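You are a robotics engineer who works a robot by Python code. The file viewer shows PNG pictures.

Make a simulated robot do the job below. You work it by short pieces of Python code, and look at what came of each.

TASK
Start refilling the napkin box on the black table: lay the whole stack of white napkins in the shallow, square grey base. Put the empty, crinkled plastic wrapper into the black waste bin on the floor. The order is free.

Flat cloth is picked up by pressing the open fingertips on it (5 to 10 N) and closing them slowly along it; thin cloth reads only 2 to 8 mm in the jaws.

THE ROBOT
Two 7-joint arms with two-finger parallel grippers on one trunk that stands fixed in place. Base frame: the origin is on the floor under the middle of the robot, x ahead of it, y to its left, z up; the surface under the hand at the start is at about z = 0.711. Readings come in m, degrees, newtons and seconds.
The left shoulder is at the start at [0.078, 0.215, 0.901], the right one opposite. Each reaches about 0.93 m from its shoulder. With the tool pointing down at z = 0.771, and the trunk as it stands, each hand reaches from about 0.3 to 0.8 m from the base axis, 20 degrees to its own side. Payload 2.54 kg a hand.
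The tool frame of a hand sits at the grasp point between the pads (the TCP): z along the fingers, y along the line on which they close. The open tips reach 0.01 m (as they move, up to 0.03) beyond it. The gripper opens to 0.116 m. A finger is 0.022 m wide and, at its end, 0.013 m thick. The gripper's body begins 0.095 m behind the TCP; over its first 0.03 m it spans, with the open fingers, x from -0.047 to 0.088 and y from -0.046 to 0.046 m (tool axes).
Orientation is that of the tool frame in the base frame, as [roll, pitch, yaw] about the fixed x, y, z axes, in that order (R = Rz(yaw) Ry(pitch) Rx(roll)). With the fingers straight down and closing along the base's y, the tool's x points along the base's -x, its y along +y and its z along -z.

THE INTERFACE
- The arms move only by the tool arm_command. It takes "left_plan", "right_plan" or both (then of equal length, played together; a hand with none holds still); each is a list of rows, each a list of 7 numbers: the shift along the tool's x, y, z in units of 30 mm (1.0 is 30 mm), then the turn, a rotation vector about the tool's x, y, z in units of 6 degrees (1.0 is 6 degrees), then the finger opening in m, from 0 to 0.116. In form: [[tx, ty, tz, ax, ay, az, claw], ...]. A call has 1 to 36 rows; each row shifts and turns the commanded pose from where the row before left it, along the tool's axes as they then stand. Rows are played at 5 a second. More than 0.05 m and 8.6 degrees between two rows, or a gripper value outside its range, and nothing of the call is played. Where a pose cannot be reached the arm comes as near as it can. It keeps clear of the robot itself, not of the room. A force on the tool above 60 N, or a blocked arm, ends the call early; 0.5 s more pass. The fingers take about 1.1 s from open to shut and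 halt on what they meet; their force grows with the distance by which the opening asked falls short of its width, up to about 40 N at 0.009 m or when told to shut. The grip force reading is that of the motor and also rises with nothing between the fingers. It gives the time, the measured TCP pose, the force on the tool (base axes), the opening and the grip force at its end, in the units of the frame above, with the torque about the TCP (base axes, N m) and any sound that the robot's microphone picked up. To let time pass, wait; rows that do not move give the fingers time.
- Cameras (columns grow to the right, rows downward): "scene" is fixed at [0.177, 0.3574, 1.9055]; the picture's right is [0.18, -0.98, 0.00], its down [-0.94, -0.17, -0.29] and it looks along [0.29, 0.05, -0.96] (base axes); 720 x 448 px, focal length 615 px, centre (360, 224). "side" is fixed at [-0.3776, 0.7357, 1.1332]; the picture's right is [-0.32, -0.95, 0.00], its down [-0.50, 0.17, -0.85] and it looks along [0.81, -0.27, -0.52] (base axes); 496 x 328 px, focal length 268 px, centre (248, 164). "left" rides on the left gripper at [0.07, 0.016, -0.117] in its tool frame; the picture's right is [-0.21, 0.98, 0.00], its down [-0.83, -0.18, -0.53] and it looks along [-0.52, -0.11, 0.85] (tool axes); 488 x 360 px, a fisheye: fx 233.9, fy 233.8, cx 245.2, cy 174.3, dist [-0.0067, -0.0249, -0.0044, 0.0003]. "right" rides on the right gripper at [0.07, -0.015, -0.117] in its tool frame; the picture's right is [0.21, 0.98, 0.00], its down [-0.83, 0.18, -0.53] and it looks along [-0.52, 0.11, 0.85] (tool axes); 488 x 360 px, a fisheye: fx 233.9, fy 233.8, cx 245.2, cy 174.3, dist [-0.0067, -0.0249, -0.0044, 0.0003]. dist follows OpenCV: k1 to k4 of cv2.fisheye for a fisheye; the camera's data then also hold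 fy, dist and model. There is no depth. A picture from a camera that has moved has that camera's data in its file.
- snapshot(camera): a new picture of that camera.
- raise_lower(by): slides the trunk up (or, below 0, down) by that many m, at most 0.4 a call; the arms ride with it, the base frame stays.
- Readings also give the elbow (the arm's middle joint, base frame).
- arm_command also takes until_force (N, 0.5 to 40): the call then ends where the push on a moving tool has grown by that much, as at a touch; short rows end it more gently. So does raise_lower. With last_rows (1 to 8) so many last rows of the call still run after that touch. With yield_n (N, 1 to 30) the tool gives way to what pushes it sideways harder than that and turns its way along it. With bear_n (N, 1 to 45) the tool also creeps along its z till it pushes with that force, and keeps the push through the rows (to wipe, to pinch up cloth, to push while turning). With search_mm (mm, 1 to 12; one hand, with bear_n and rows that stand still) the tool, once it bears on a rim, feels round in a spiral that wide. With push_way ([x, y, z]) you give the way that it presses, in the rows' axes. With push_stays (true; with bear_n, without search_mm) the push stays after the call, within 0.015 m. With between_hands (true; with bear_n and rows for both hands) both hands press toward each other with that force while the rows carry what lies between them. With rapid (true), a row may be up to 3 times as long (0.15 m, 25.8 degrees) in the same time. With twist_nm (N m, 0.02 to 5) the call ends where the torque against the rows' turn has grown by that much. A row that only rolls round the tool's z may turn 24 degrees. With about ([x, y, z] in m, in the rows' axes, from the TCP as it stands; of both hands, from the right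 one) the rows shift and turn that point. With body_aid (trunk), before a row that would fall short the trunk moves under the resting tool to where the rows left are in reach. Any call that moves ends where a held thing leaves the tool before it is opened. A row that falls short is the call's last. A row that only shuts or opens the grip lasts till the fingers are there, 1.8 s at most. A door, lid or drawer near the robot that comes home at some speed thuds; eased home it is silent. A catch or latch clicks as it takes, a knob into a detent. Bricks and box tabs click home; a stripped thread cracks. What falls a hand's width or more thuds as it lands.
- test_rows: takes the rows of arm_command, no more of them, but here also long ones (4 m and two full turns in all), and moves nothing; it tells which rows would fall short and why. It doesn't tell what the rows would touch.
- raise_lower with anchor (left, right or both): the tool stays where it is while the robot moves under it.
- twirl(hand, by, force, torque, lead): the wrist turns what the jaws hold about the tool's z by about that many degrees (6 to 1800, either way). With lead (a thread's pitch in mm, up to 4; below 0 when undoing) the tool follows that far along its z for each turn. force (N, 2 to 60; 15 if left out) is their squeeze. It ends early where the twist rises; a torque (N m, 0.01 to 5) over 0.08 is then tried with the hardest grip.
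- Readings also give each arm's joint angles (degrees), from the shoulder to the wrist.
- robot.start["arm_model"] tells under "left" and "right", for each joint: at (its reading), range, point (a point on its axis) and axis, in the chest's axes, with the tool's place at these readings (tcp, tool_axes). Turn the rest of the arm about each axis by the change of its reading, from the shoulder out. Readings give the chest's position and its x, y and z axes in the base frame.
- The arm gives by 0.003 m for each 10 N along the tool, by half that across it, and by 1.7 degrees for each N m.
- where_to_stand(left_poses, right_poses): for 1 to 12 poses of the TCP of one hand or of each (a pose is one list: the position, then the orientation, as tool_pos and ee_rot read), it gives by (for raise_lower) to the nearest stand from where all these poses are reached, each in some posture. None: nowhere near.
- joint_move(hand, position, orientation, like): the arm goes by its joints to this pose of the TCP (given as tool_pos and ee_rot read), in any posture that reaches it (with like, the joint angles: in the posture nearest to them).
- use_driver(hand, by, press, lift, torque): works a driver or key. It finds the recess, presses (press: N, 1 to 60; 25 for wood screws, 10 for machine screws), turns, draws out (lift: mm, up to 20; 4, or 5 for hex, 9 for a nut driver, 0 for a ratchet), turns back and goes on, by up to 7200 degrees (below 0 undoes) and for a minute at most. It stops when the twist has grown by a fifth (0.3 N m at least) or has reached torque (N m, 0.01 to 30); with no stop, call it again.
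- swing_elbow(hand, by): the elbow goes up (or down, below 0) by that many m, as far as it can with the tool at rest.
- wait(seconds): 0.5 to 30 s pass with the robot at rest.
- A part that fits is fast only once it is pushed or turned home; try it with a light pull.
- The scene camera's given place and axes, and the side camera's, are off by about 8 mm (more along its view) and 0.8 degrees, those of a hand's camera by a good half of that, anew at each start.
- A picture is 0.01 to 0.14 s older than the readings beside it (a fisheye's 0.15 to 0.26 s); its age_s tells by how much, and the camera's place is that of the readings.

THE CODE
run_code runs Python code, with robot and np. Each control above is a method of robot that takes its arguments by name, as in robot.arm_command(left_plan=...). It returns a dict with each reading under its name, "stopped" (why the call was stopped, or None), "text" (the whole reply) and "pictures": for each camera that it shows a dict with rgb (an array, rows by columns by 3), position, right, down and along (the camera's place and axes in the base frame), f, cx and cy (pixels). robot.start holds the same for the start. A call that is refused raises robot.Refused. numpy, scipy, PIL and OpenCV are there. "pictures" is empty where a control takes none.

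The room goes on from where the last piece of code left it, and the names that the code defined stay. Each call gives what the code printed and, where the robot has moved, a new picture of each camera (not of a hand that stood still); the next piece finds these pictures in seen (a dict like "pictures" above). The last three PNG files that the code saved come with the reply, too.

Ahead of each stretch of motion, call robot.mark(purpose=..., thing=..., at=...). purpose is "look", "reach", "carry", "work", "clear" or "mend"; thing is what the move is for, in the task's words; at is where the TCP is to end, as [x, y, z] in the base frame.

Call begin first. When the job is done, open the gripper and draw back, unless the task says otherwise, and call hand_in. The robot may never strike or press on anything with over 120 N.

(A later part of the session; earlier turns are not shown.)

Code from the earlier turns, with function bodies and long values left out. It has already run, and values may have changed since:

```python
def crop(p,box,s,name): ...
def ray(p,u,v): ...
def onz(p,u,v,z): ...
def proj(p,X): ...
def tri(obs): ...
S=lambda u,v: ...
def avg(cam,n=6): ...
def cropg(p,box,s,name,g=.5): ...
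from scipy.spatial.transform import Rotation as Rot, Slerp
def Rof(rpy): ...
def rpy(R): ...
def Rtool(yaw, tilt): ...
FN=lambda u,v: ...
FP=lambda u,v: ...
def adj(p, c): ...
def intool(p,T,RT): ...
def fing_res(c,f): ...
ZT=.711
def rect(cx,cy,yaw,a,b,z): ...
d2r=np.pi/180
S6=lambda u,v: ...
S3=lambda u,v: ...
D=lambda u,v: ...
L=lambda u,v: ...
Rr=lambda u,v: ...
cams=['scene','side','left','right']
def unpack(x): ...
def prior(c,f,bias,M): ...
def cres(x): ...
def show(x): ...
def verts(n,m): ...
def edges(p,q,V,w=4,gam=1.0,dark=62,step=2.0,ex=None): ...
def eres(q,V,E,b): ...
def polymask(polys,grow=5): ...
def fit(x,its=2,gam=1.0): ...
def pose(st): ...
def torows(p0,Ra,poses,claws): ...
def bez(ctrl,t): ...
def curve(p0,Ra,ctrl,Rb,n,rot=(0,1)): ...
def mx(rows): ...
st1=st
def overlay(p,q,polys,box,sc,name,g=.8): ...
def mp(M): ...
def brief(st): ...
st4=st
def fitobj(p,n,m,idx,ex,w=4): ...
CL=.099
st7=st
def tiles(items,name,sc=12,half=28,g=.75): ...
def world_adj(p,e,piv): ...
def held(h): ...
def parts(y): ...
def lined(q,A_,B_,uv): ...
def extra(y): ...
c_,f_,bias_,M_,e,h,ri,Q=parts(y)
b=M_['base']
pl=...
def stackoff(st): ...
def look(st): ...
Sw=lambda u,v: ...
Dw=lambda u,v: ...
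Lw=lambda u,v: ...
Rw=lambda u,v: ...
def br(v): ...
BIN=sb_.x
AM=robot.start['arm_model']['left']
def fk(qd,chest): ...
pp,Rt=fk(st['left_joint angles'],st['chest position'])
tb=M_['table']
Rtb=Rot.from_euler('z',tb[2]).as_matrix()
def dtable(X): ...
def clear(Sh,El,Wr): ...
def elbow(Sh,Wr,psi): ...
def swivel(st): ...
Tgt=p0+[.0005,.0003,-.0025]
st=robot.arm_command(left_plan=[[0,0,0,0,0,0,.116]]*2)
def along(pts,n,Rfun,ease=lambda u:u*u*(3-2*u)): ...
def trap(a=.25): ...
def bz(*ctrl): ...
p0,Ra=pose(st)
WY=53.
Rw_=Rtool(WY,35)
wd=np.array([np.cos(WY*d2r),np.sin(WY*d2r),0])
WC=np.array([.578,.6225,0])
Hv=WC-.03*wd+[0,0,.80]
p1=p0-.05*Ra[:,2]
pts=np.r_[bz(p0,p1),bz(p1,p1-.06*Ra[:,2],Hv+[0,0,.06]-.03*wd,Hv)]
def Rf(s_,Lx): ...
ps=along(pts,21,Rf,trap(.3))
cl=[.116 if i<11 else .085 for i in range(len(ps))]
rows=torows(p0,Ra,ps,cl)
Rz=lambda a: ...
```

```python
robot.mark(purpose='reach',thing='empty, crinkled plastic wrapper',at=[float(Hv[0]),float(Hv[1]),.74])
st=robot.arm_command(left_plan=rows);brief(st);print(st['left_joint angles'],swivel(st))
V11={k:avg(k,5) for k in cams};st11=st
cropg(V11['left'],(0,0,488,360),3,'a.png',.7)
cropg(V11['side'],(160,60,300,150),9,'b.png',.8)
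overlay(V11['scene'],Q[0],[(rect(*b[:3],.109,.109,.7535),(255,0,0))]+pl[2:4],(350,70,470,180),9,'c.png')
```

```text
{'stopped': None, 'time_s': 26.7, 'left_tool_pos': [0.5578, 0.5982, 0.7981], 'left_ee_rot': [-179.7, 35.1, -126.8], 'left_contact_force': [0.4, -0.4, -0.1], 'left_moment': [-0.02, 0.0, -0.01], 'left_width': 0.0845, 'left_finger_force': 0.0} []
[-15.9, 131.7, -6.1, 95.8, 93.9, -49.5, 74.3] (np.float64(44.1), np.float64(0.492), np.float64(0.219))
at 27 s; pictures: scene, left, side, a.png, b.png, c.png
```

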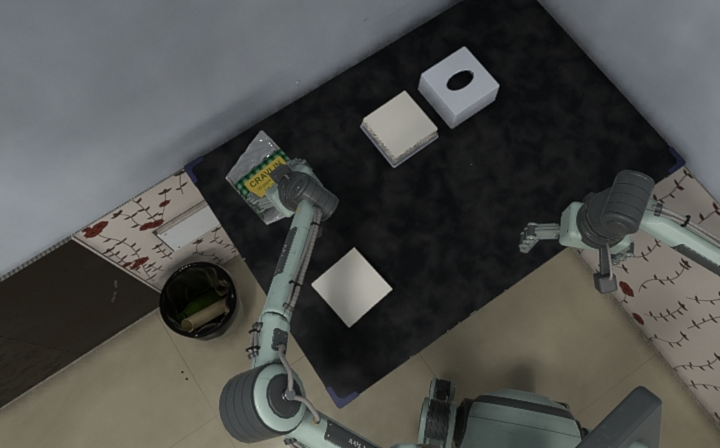

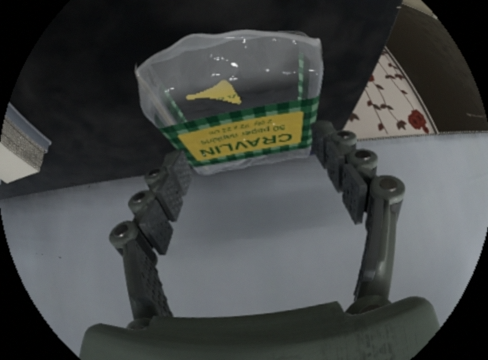

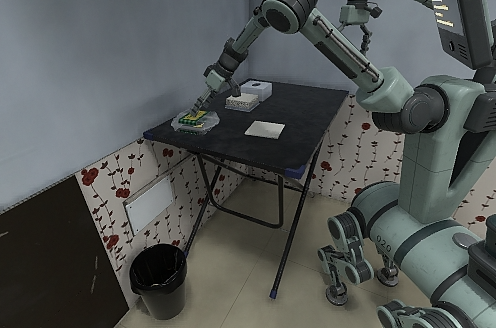

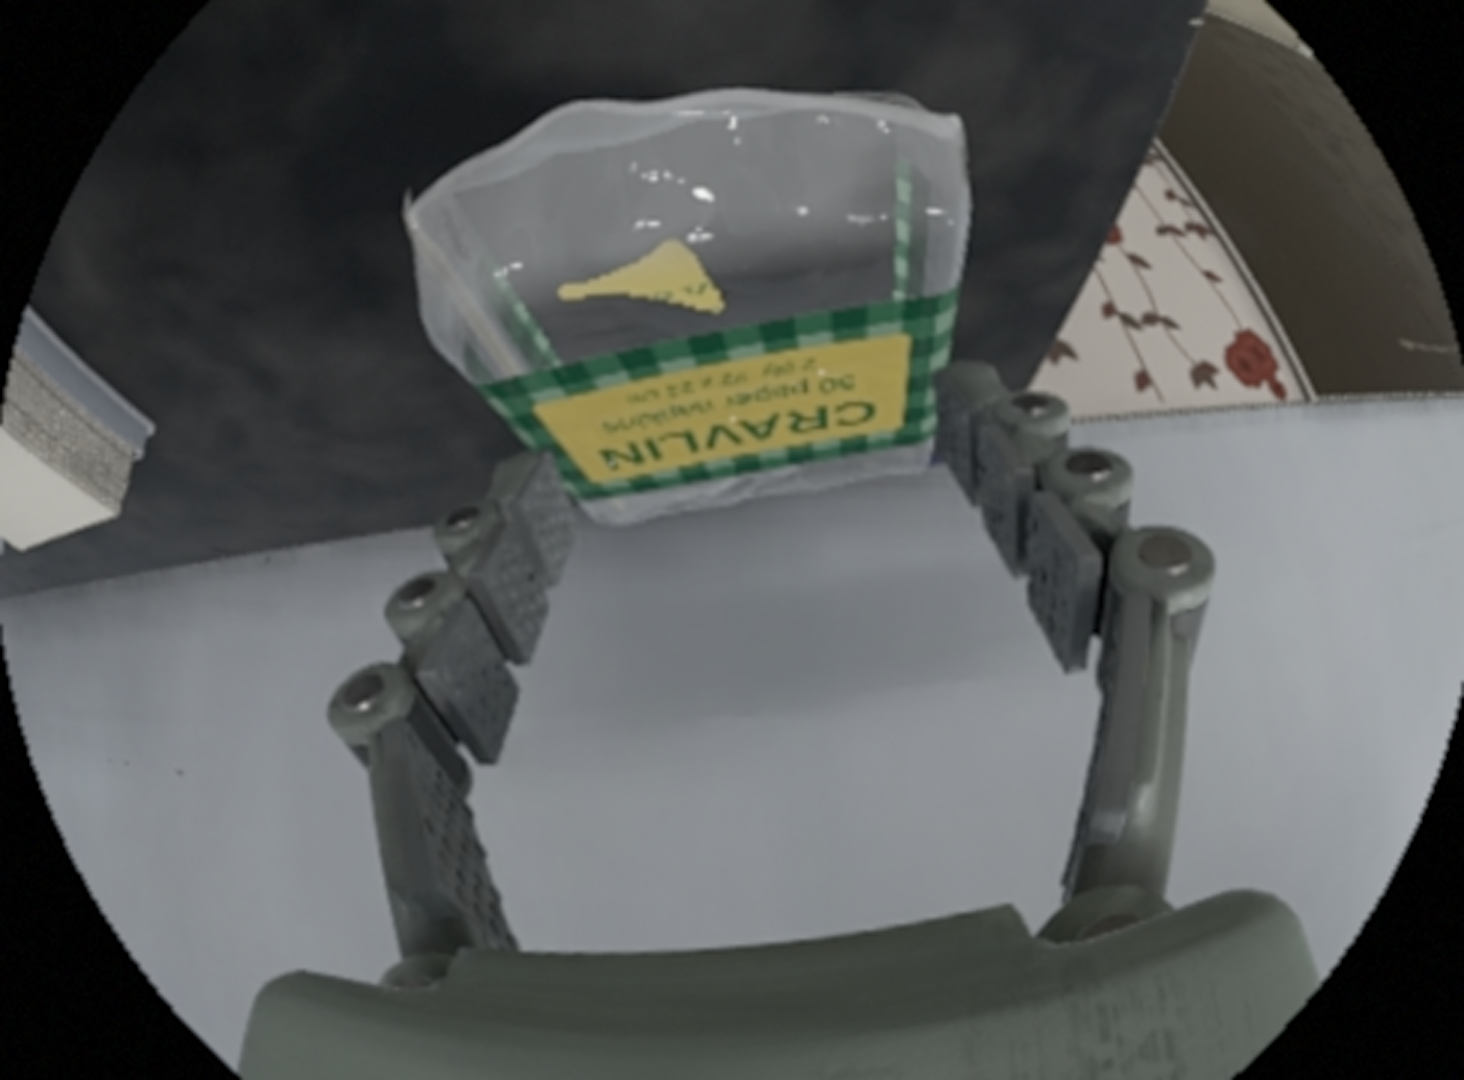

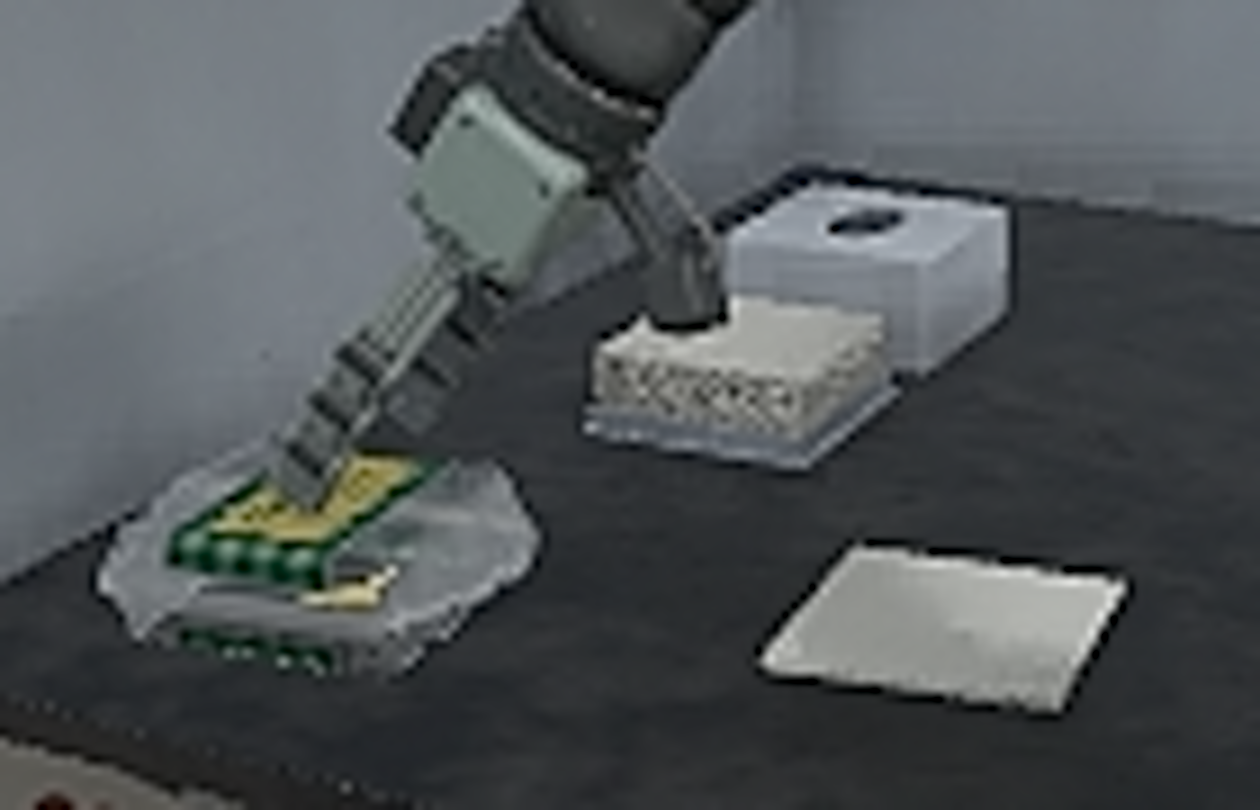

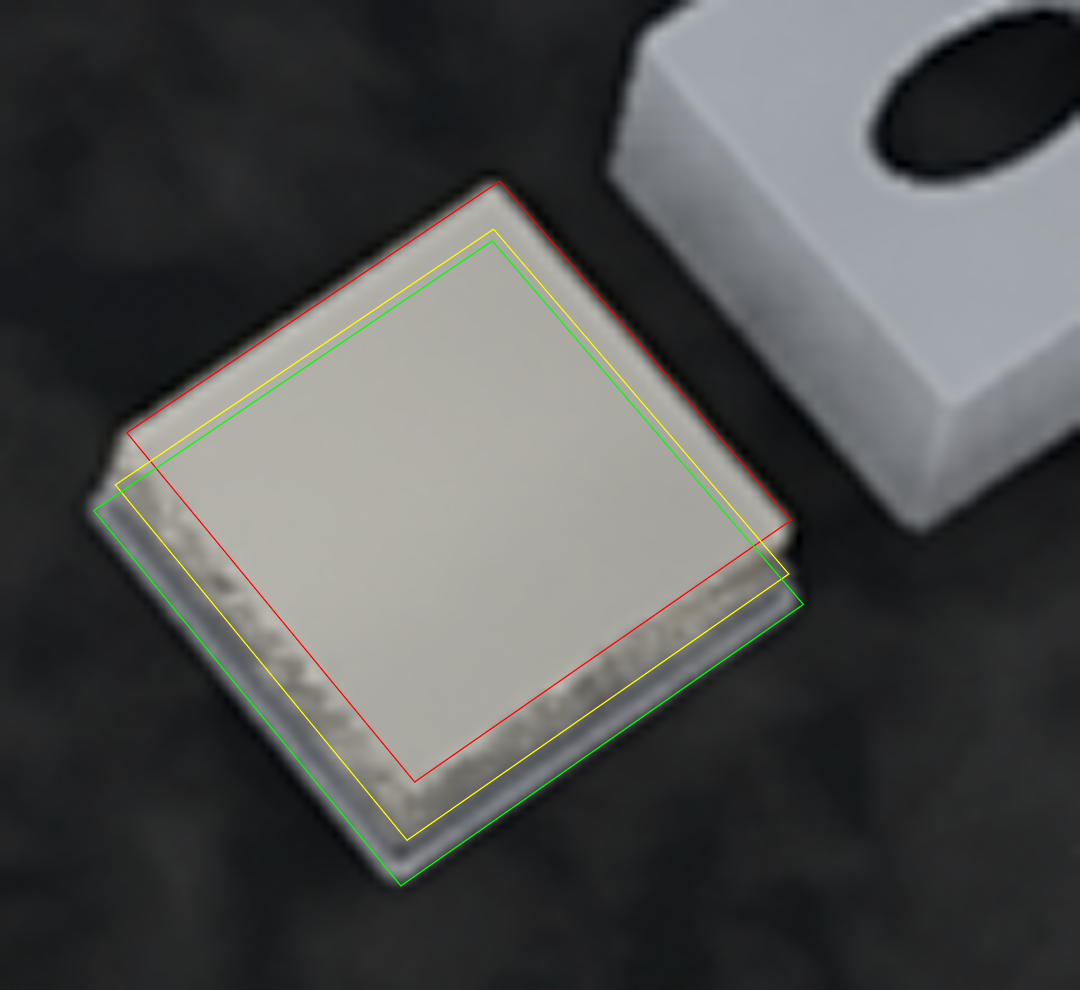

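```python
p0,Ra=pose(st)
Tgt=np.r_[(Hv+.002*wd)[:2],.733]
ps=along(bz(p0,Tgt),10,lambda s_,L_:Ra,trap(.15));rows=torows(p0,Ra,ps,[.085]*len(ps))
robot.mark(purpose='reach',thing='empty, crinkled plastic wrapper',at=Tgt.tolist())
st=robot.arm_command(left_plan=rows,until_force=5);brief(st)
def lookw(box=(150,70,250,150),sc=12):
    V={k:avg(k,4) for k in ('left','side','scene')}
    cropg(V['left'],(0,0,488,360),3,'a.png',.7);cropg(V['side'],box,sc,'b.png',.7);return V
V12=lookw()
```

```text
{'stopped': "stopped in row 10 (left hand): the force on the tool changed by as much as was asked; the commanded pose now lies on the row's line, as far along as the tool got", 'time_s': 30.2, 'left_tool_pos': [0.5602, 0.6, 0.7375], 'left_ee_rot': [-179.9, 35.2, -126.8], 'left_contact_force': [-0.4, 0.3, 2.8], 'left_moment': [0.06, 0.08, -0.01], 'left_width': 0.0845, 'left_finger_force': 0.6} []
at 30 s; pictures: scene, left, side, a.png, b.png
```

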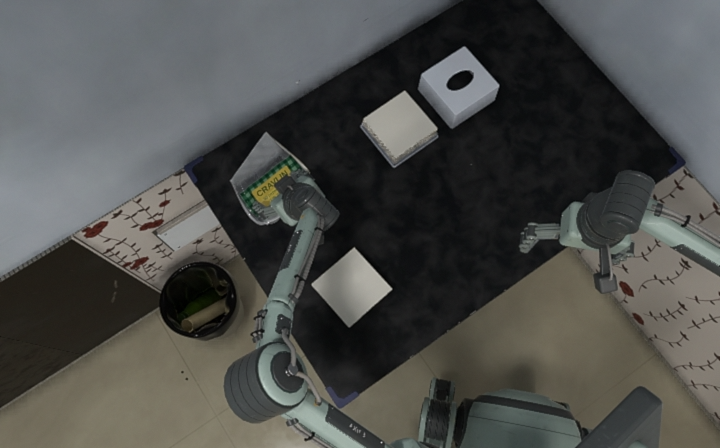

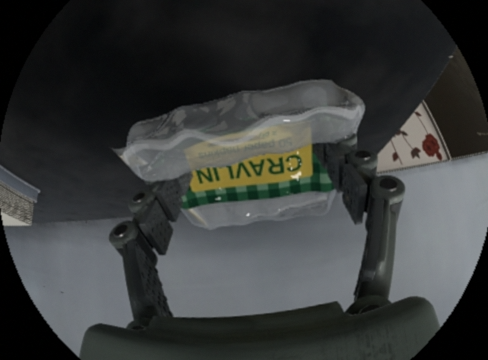

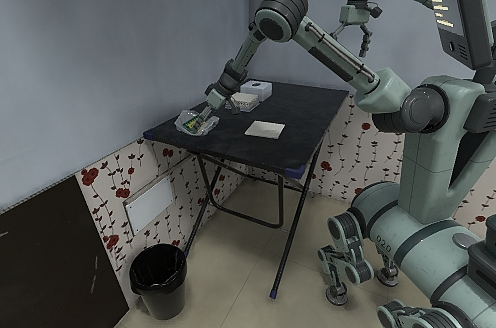

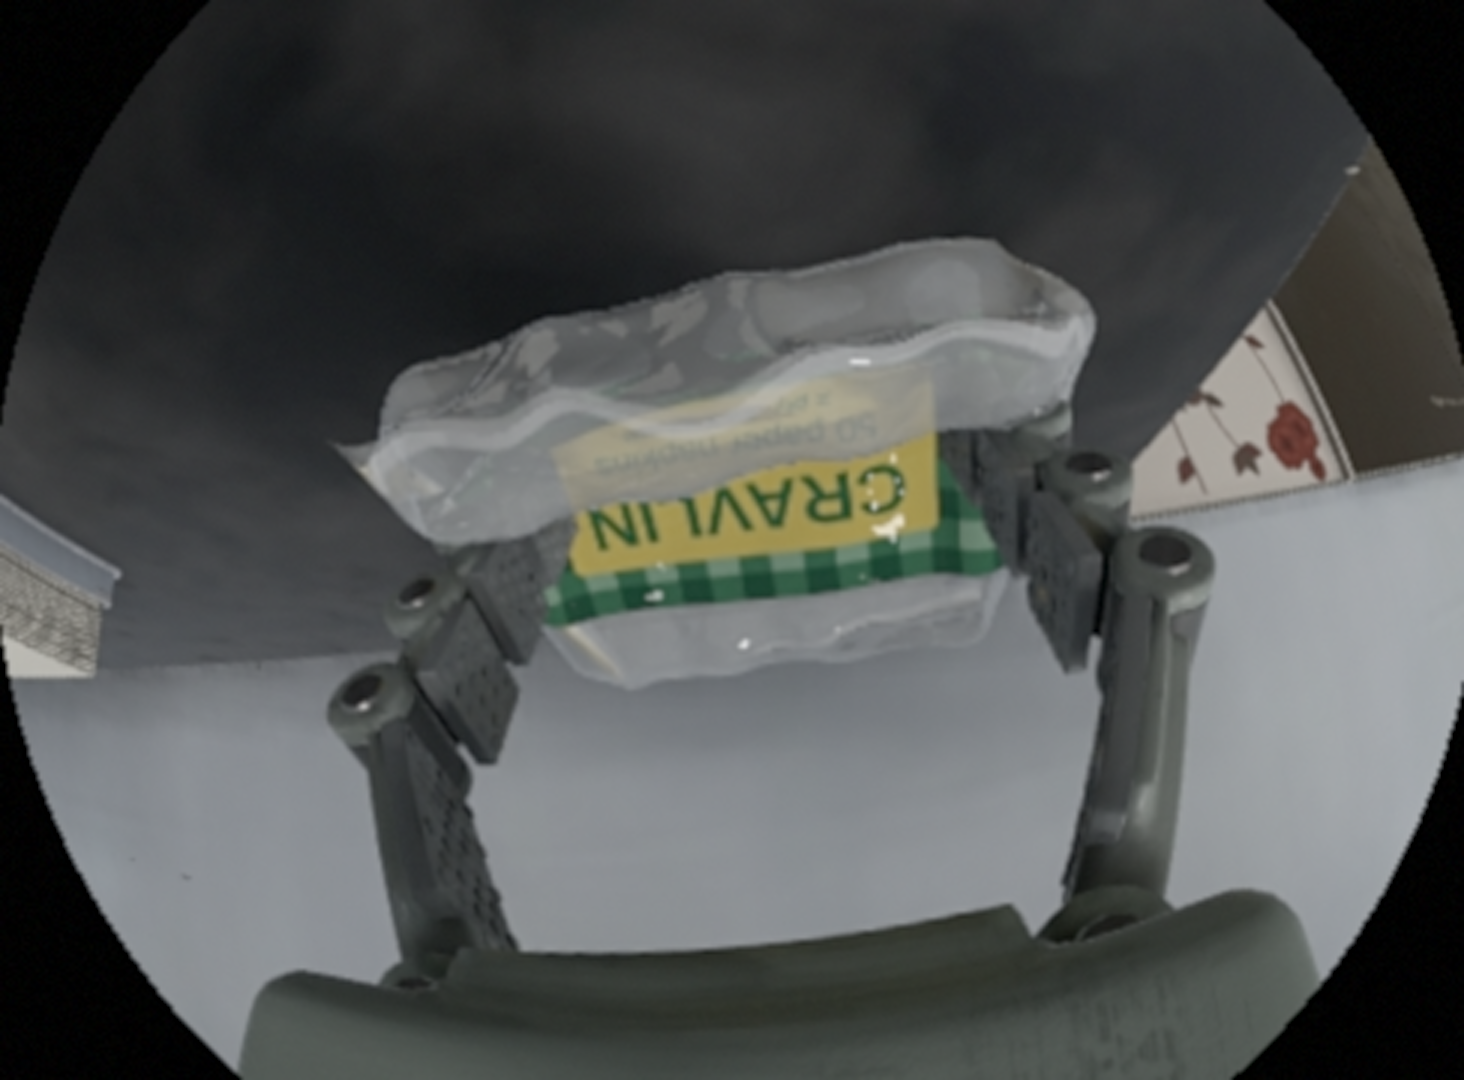

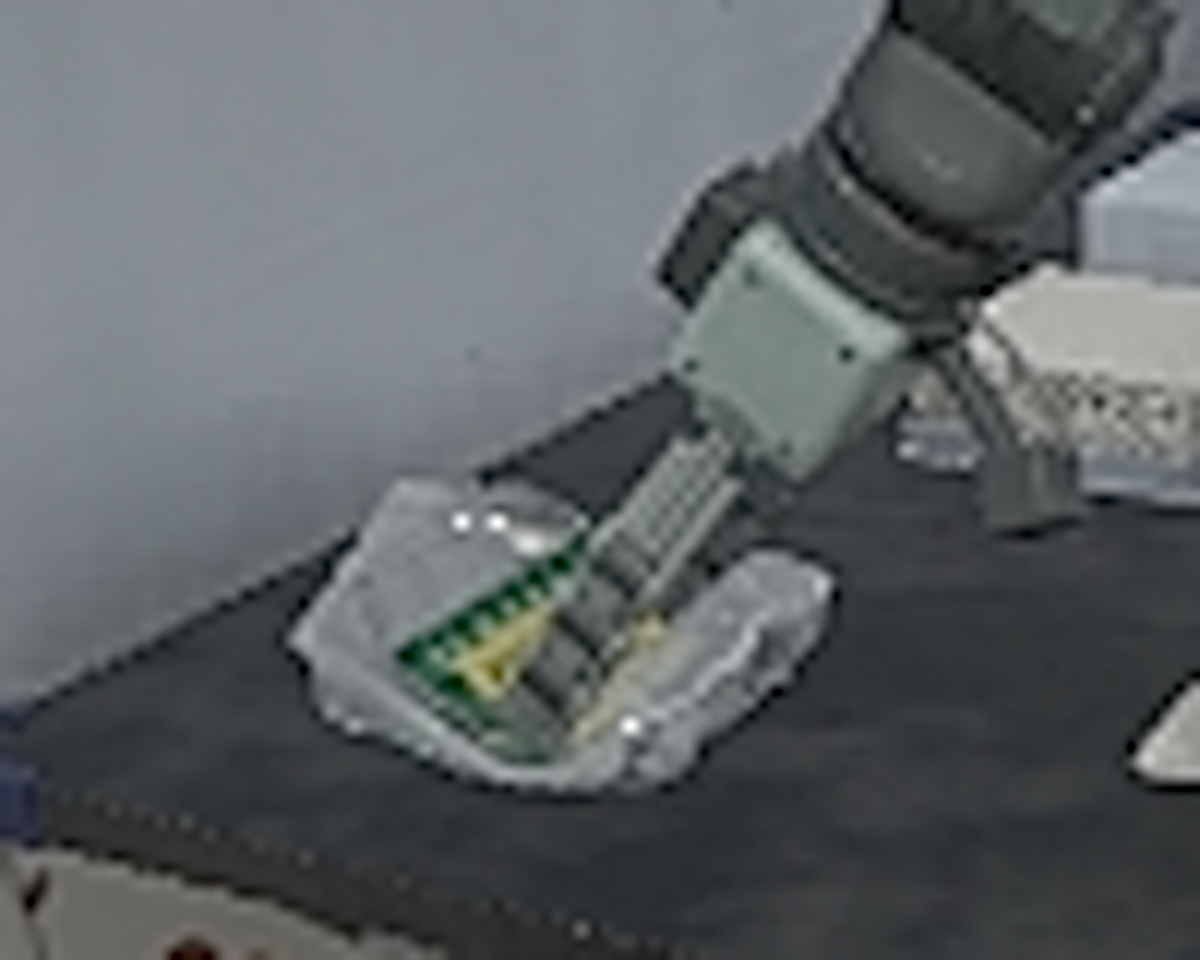

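```python
p0,Ra=pose(st)
robot.mark(purpose='reach',thing='empty, crinkled plastic wrapper',at=p0.tolist())
rows=[[0,0,0,0,0,0,float(w)] for w in np.linspace(.085,0,13)]+[[0,0,0,0,0,0,0]]*2
st=robot.arm_command(left_plan=rows,bear_n=6,push_way=(Ra.T@[0,0,-1]).tolist());brief(st);print(st['text'][:400])
V13=lookw();cropg(V13['scene'],(205,110,345,250),8,'c.png',.7)
```

```text
{'stopped': None, 'time_s': 36.0, 'left_tool_pos': [0.5608, 0.6004, 0.741], 'left_ee_rot': [-179.8, 35.3, -126.9], 'left_contact_force': [0.1, -0.3, 7.0], 'left_moment': [0.06, 0.02, 0.03], 'left_width': 0.0019, 'left_finger_force': 24.4} []
time_s: 36.0
left_tool_pos: [0.5608, 0.6004, 0.741]
left_ee_rot: [-179.8, 35.3, -126.9]
left_contact_force: [0.1, -0.3, 7.0]
left_mean force: [-0.38, -0.01, 6.24]
left_moment: [0.06, 0.02, 0.03]
left_width: 0.0019
left_finger_force: 24.4
left_joint angles: [-22.8, 130.3, -6.2, 96.6, 87.2, -44.0, 81.6]
left_elbow: [0.185, 0.4846, 1.1001]
right_tool_pos: [0.4732, 0.0824, 0.956]
right_ee_rot: [179.8,
at 36 s; pictures: scene, left, side, a.png, b.png, c.png
```

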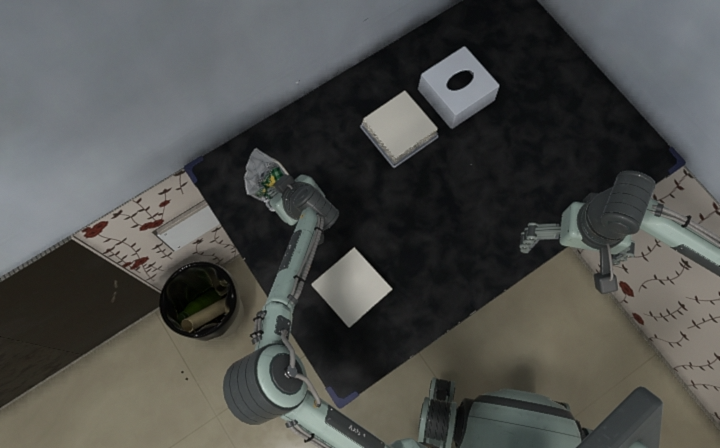

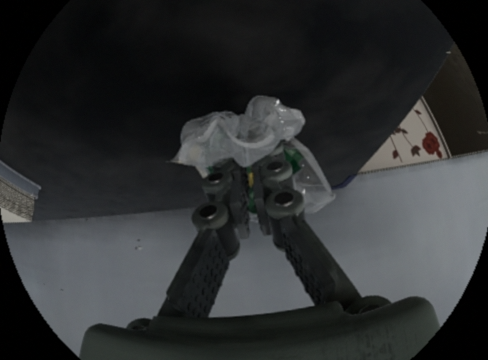

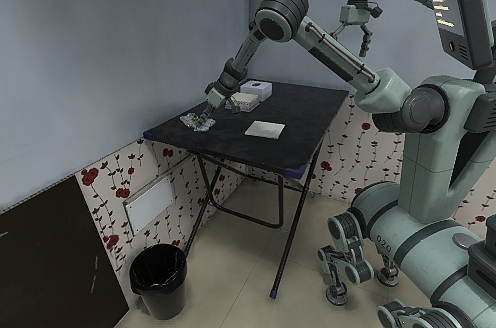

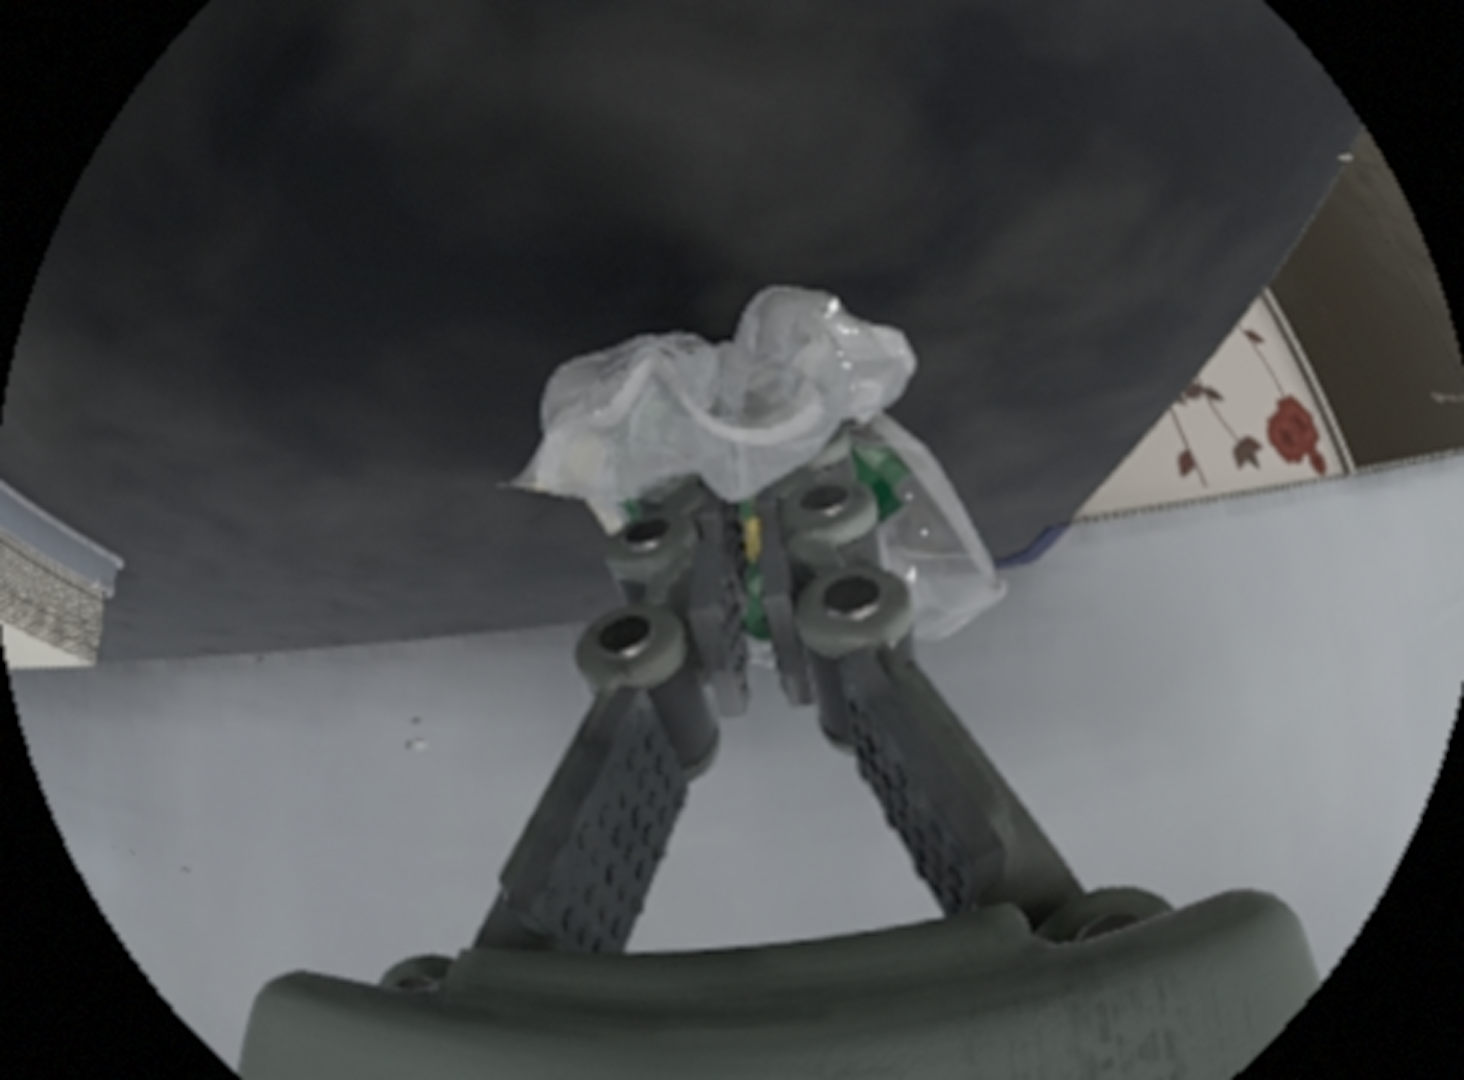

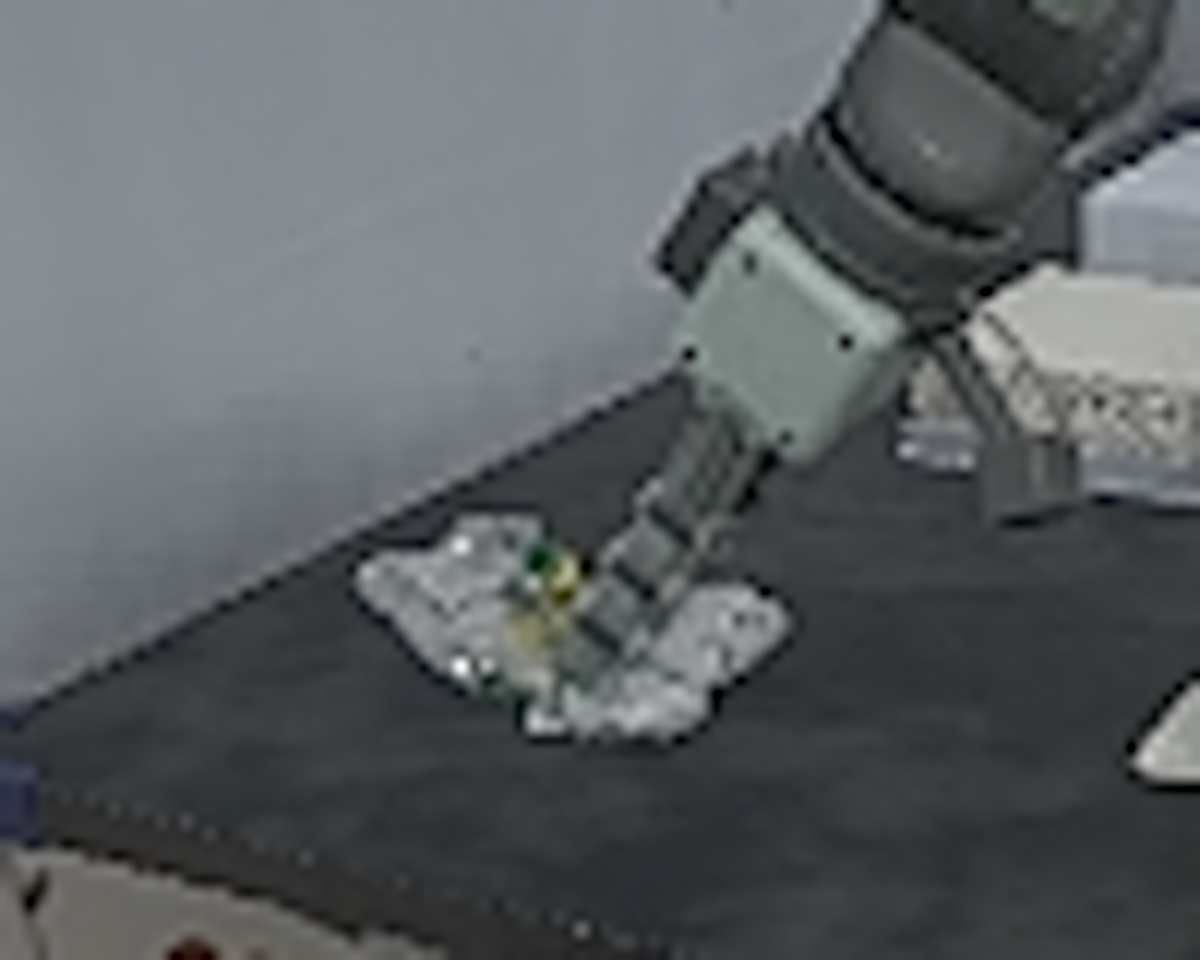

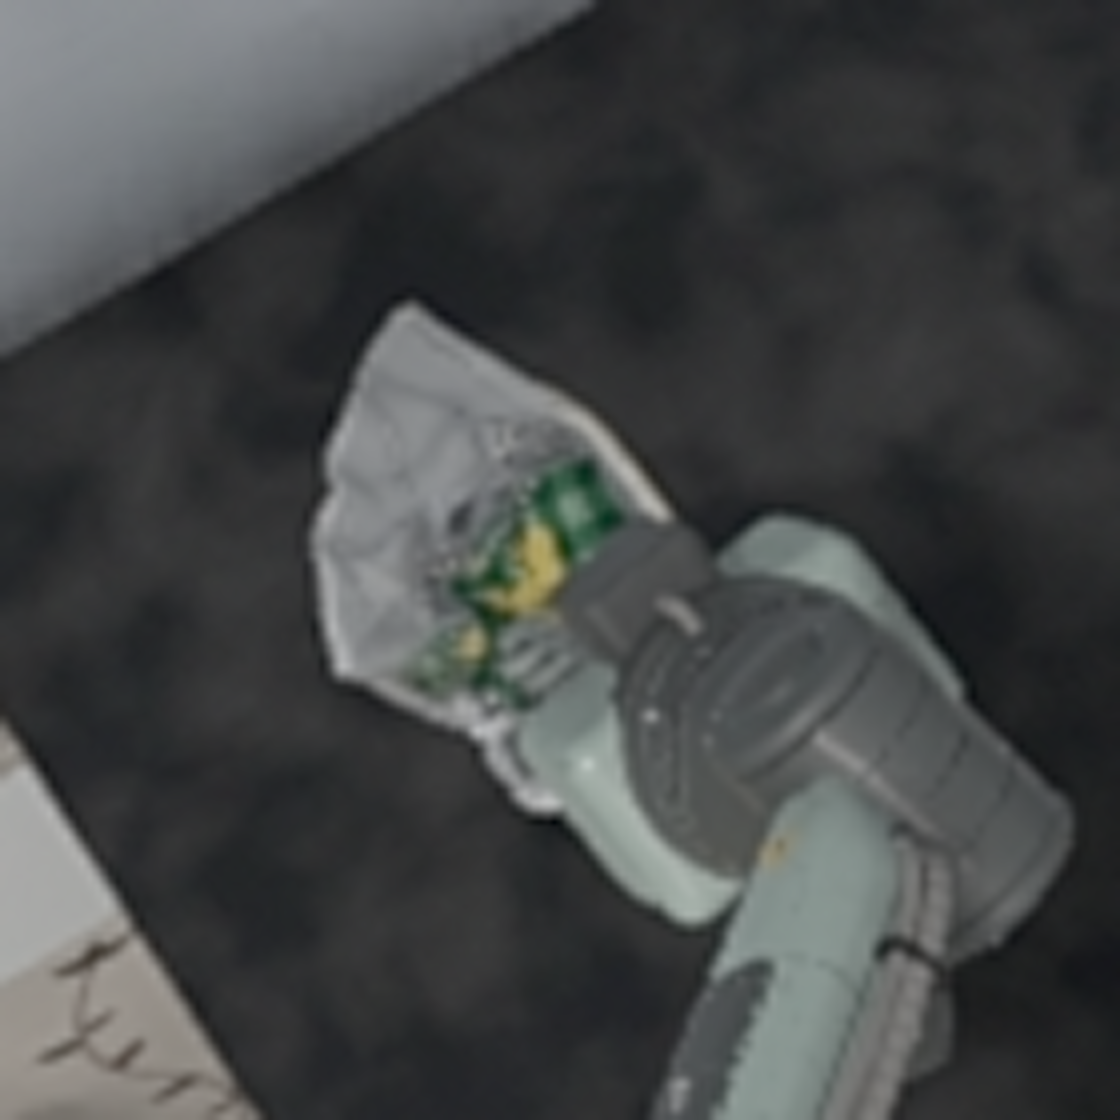

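```python
p0,Ra=pose(st)
robot.mark(purpose='carry',thing='empty, crinkled plastic wrapper',at=[.385,.858,.28])
Tgt=np.array([.545,.622,.825])
ps=along(bz(p0,p0+[0,0,.06],Tgt),6,lambda s_,L_:Ra);rows=torows(p0,Ra,ps,[0]*len(ps))
st=robot.arm_command(left_plan=rows);brief(st)
V14=lookw((150,50,250,150));cropg(V14['scene'],(185,100,325,240),8,'c.png',.7)
```

```text
{'stopped': None, 'time_s': 37.6, 'left_tool_pos': [0.544, 0.6225, 0.8233], 'left_ee_rot': [-179.8, 35.0, -126.8], 'left_contact_force': [0.4, 0.2, 0.1], 'left_moment': [0.0, 0.0, -0.01], 'left_width': 0.0018, 'left_finger_force': 24.7} []
at 38 s; pictures: scene, left, side, a.png, b.png, c.png
```

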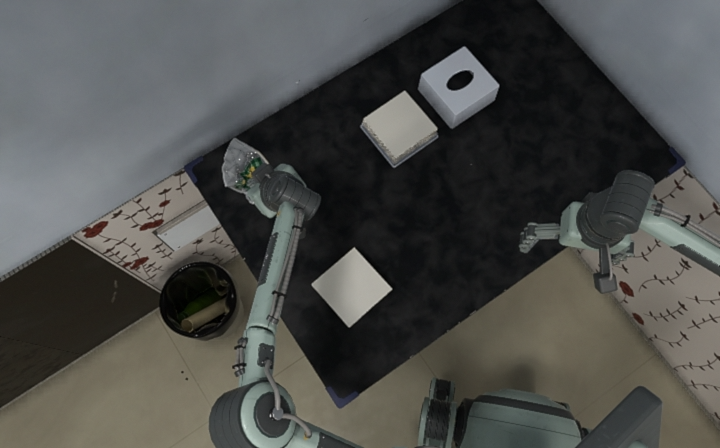

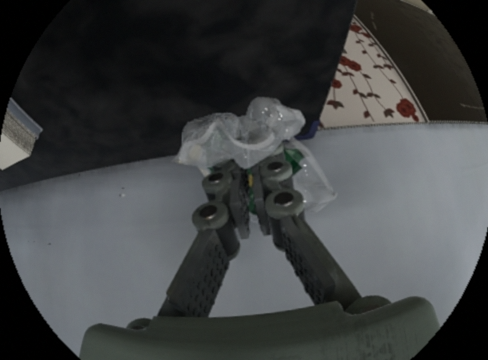

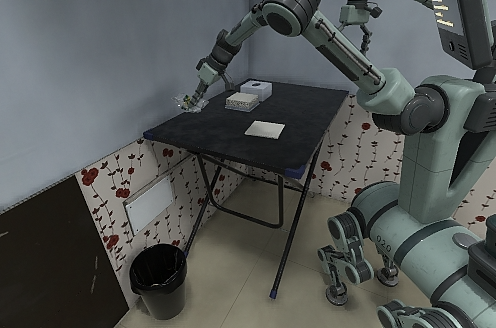

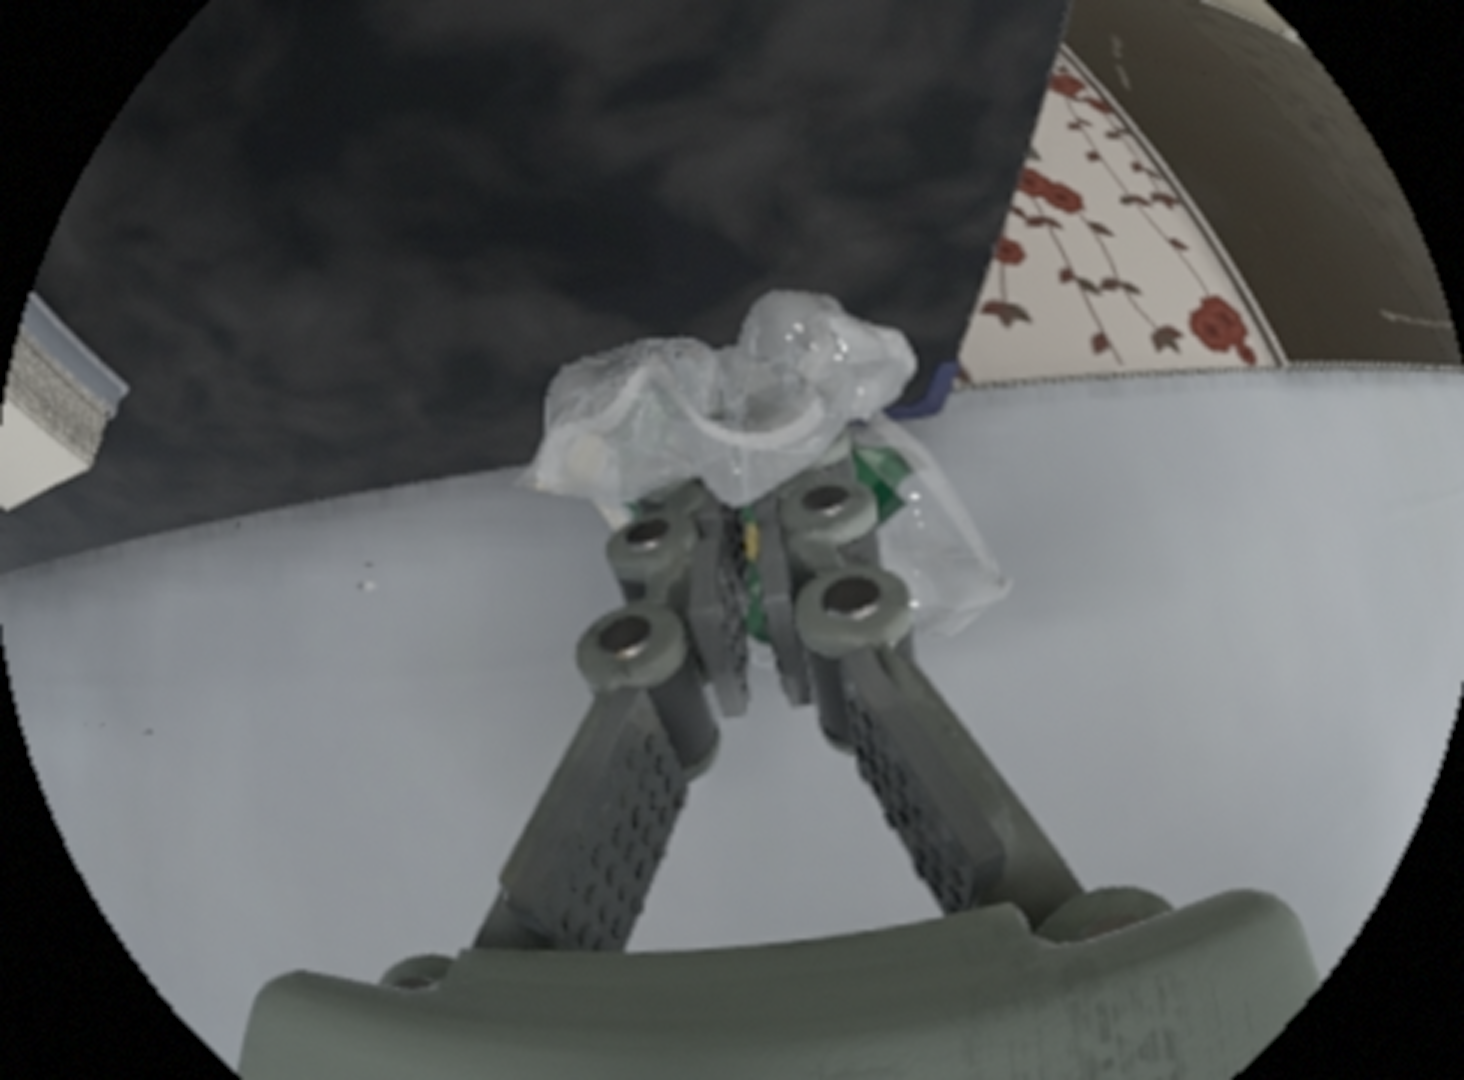

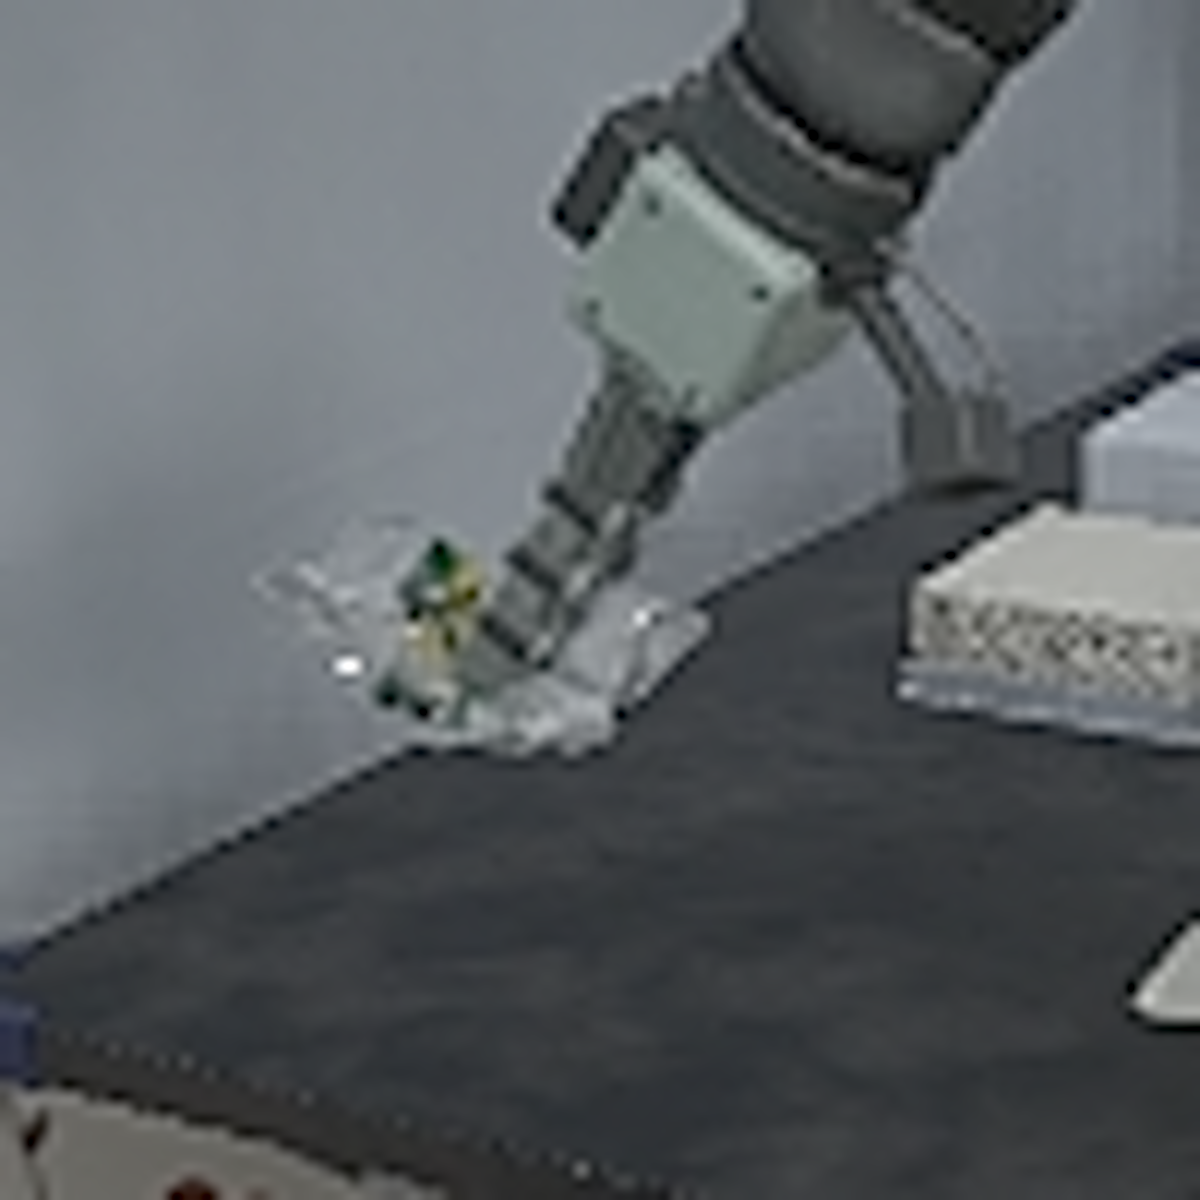

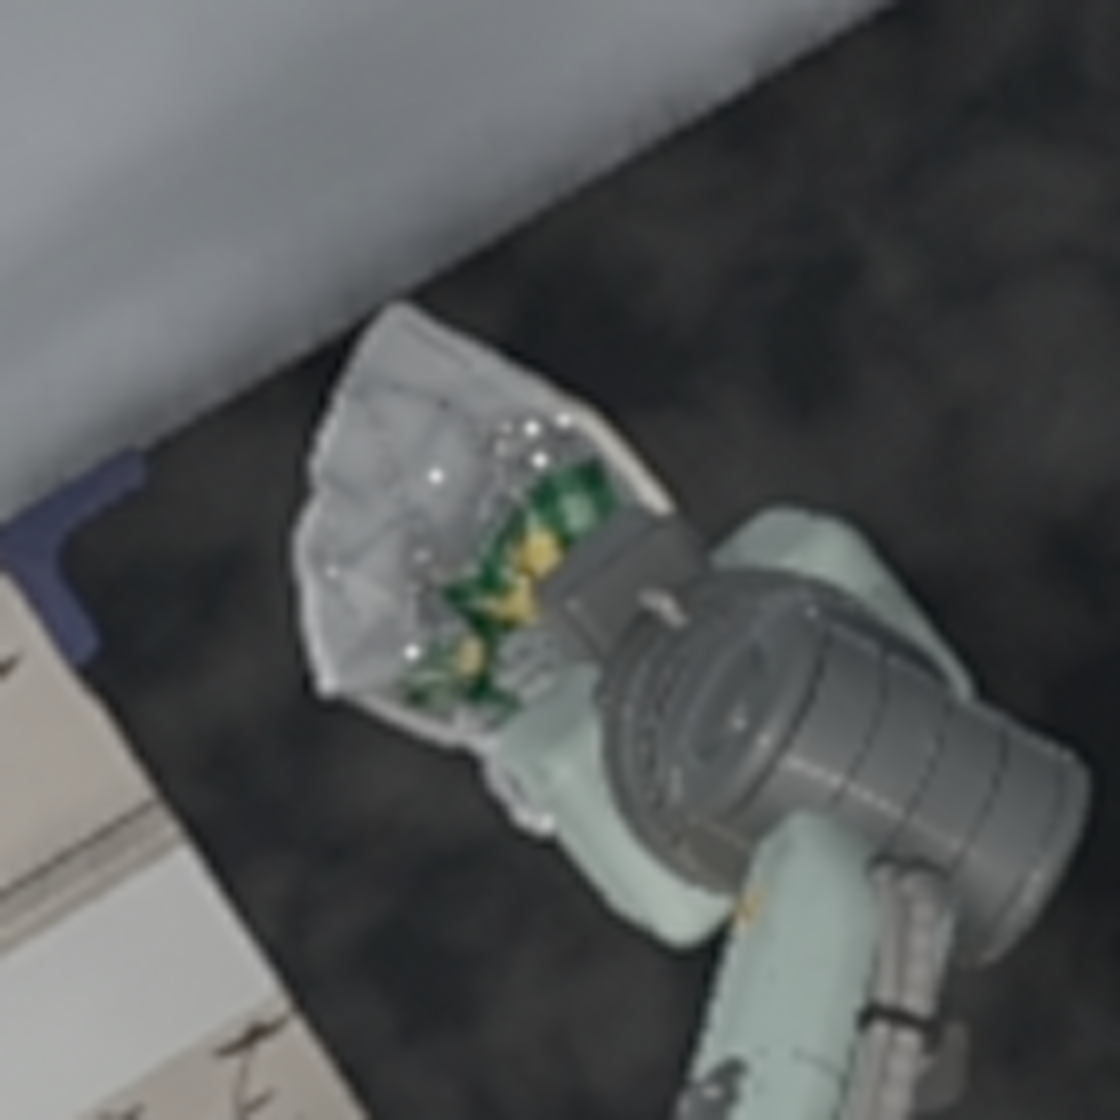

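```python
p0,Ra=pose(st)
BY=56.;Rbin=Rtool(BY,35)@Rz(180)
XY=BIN[:2]+.022*np.array([np.cos(40*d2r),np.sin(40*d2r)]);print(XY)
Tgt=np.r_[XY,.54]
pts=bz(p0,[.43,.73,.87],[.355,.83,.86],np.r_[XY-.01,.70],Tgt)
sl_=Slerp([0,1],Rot.from_matrix([Ra,Rtool(BY,35)]))
ps=along(pts,26,lambda s_,L_:sl_(min(1,s_/L_)).as_matrix()@Rz(180*s_/L_),trap(.15));rows=torows(p0,Ra,ps,[0]*len(ps));print(mx(rows))
HP=np.array([[0,0,.03],[-.09,.05,.05],[-.09,-.05,.05],[.05,.05,0],[.05,-.05,0],[.095,.016,-.11],[-.05,0,-.15],[0,.05,-.11],[0,-.05,-.11],[.04,0,-.235],[-.04,0,-.235],[0,.04,-.235],[0,-.04,-.235]])
for p_,R_ in ps[::2]:
    X=p_+HP@R_.T;Sh=np.array([.078,.215,.9]);Wr=p_-.235*R_[:,2]
    print(p_,round(dtable(X).min(),3),round((1.395-X[:,:2].sum(1).max())/1.414,3),round(clear(Sh,elbow(Sh,Wr,30),Wr),3))
print(robot.test_rows(left_plan=rows)['text'])
```

```text
[0.3955 0.8637]
(26, np.float64(23.5), np.float64(8.0))
[0.5419 0.6245 0.8242] 0.082 0.054 0.219
[0.5251 0.6406 0.8306] 0.085 0.059 0.219
[0.4944 0.6716 0.8399] 0.089 0.051 0.219
[0.4628 0.7061 0.8445] 0.091 0.047 0.219
[0.4331 0.7421 0.8403] 0.09 0.046 0.219
[0.4082 0.7776 0.8226] 0.056 0.049 0.219
[0.3924 0.8073 0.7902] 0.039 0.055 0.219
[0.3856 0.8283 0.7487] 0.058 0.064 0.216
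[0.3846 0.8423 0.7039] 0.063 0.066 0.184
[0.3866 0.8516 0.6578] 0.1 0.053 0.152
[0.3901 0.8578 0.6113] 0.114 0.046 0.124
[0.3936 0.8618 0.567 ] 0.108 0.045 0.105
[0.3953 0.8635 0.543 ] 0.105 0.046 0.099
every row is in reach
at 38 s; pictures: scene, side
```

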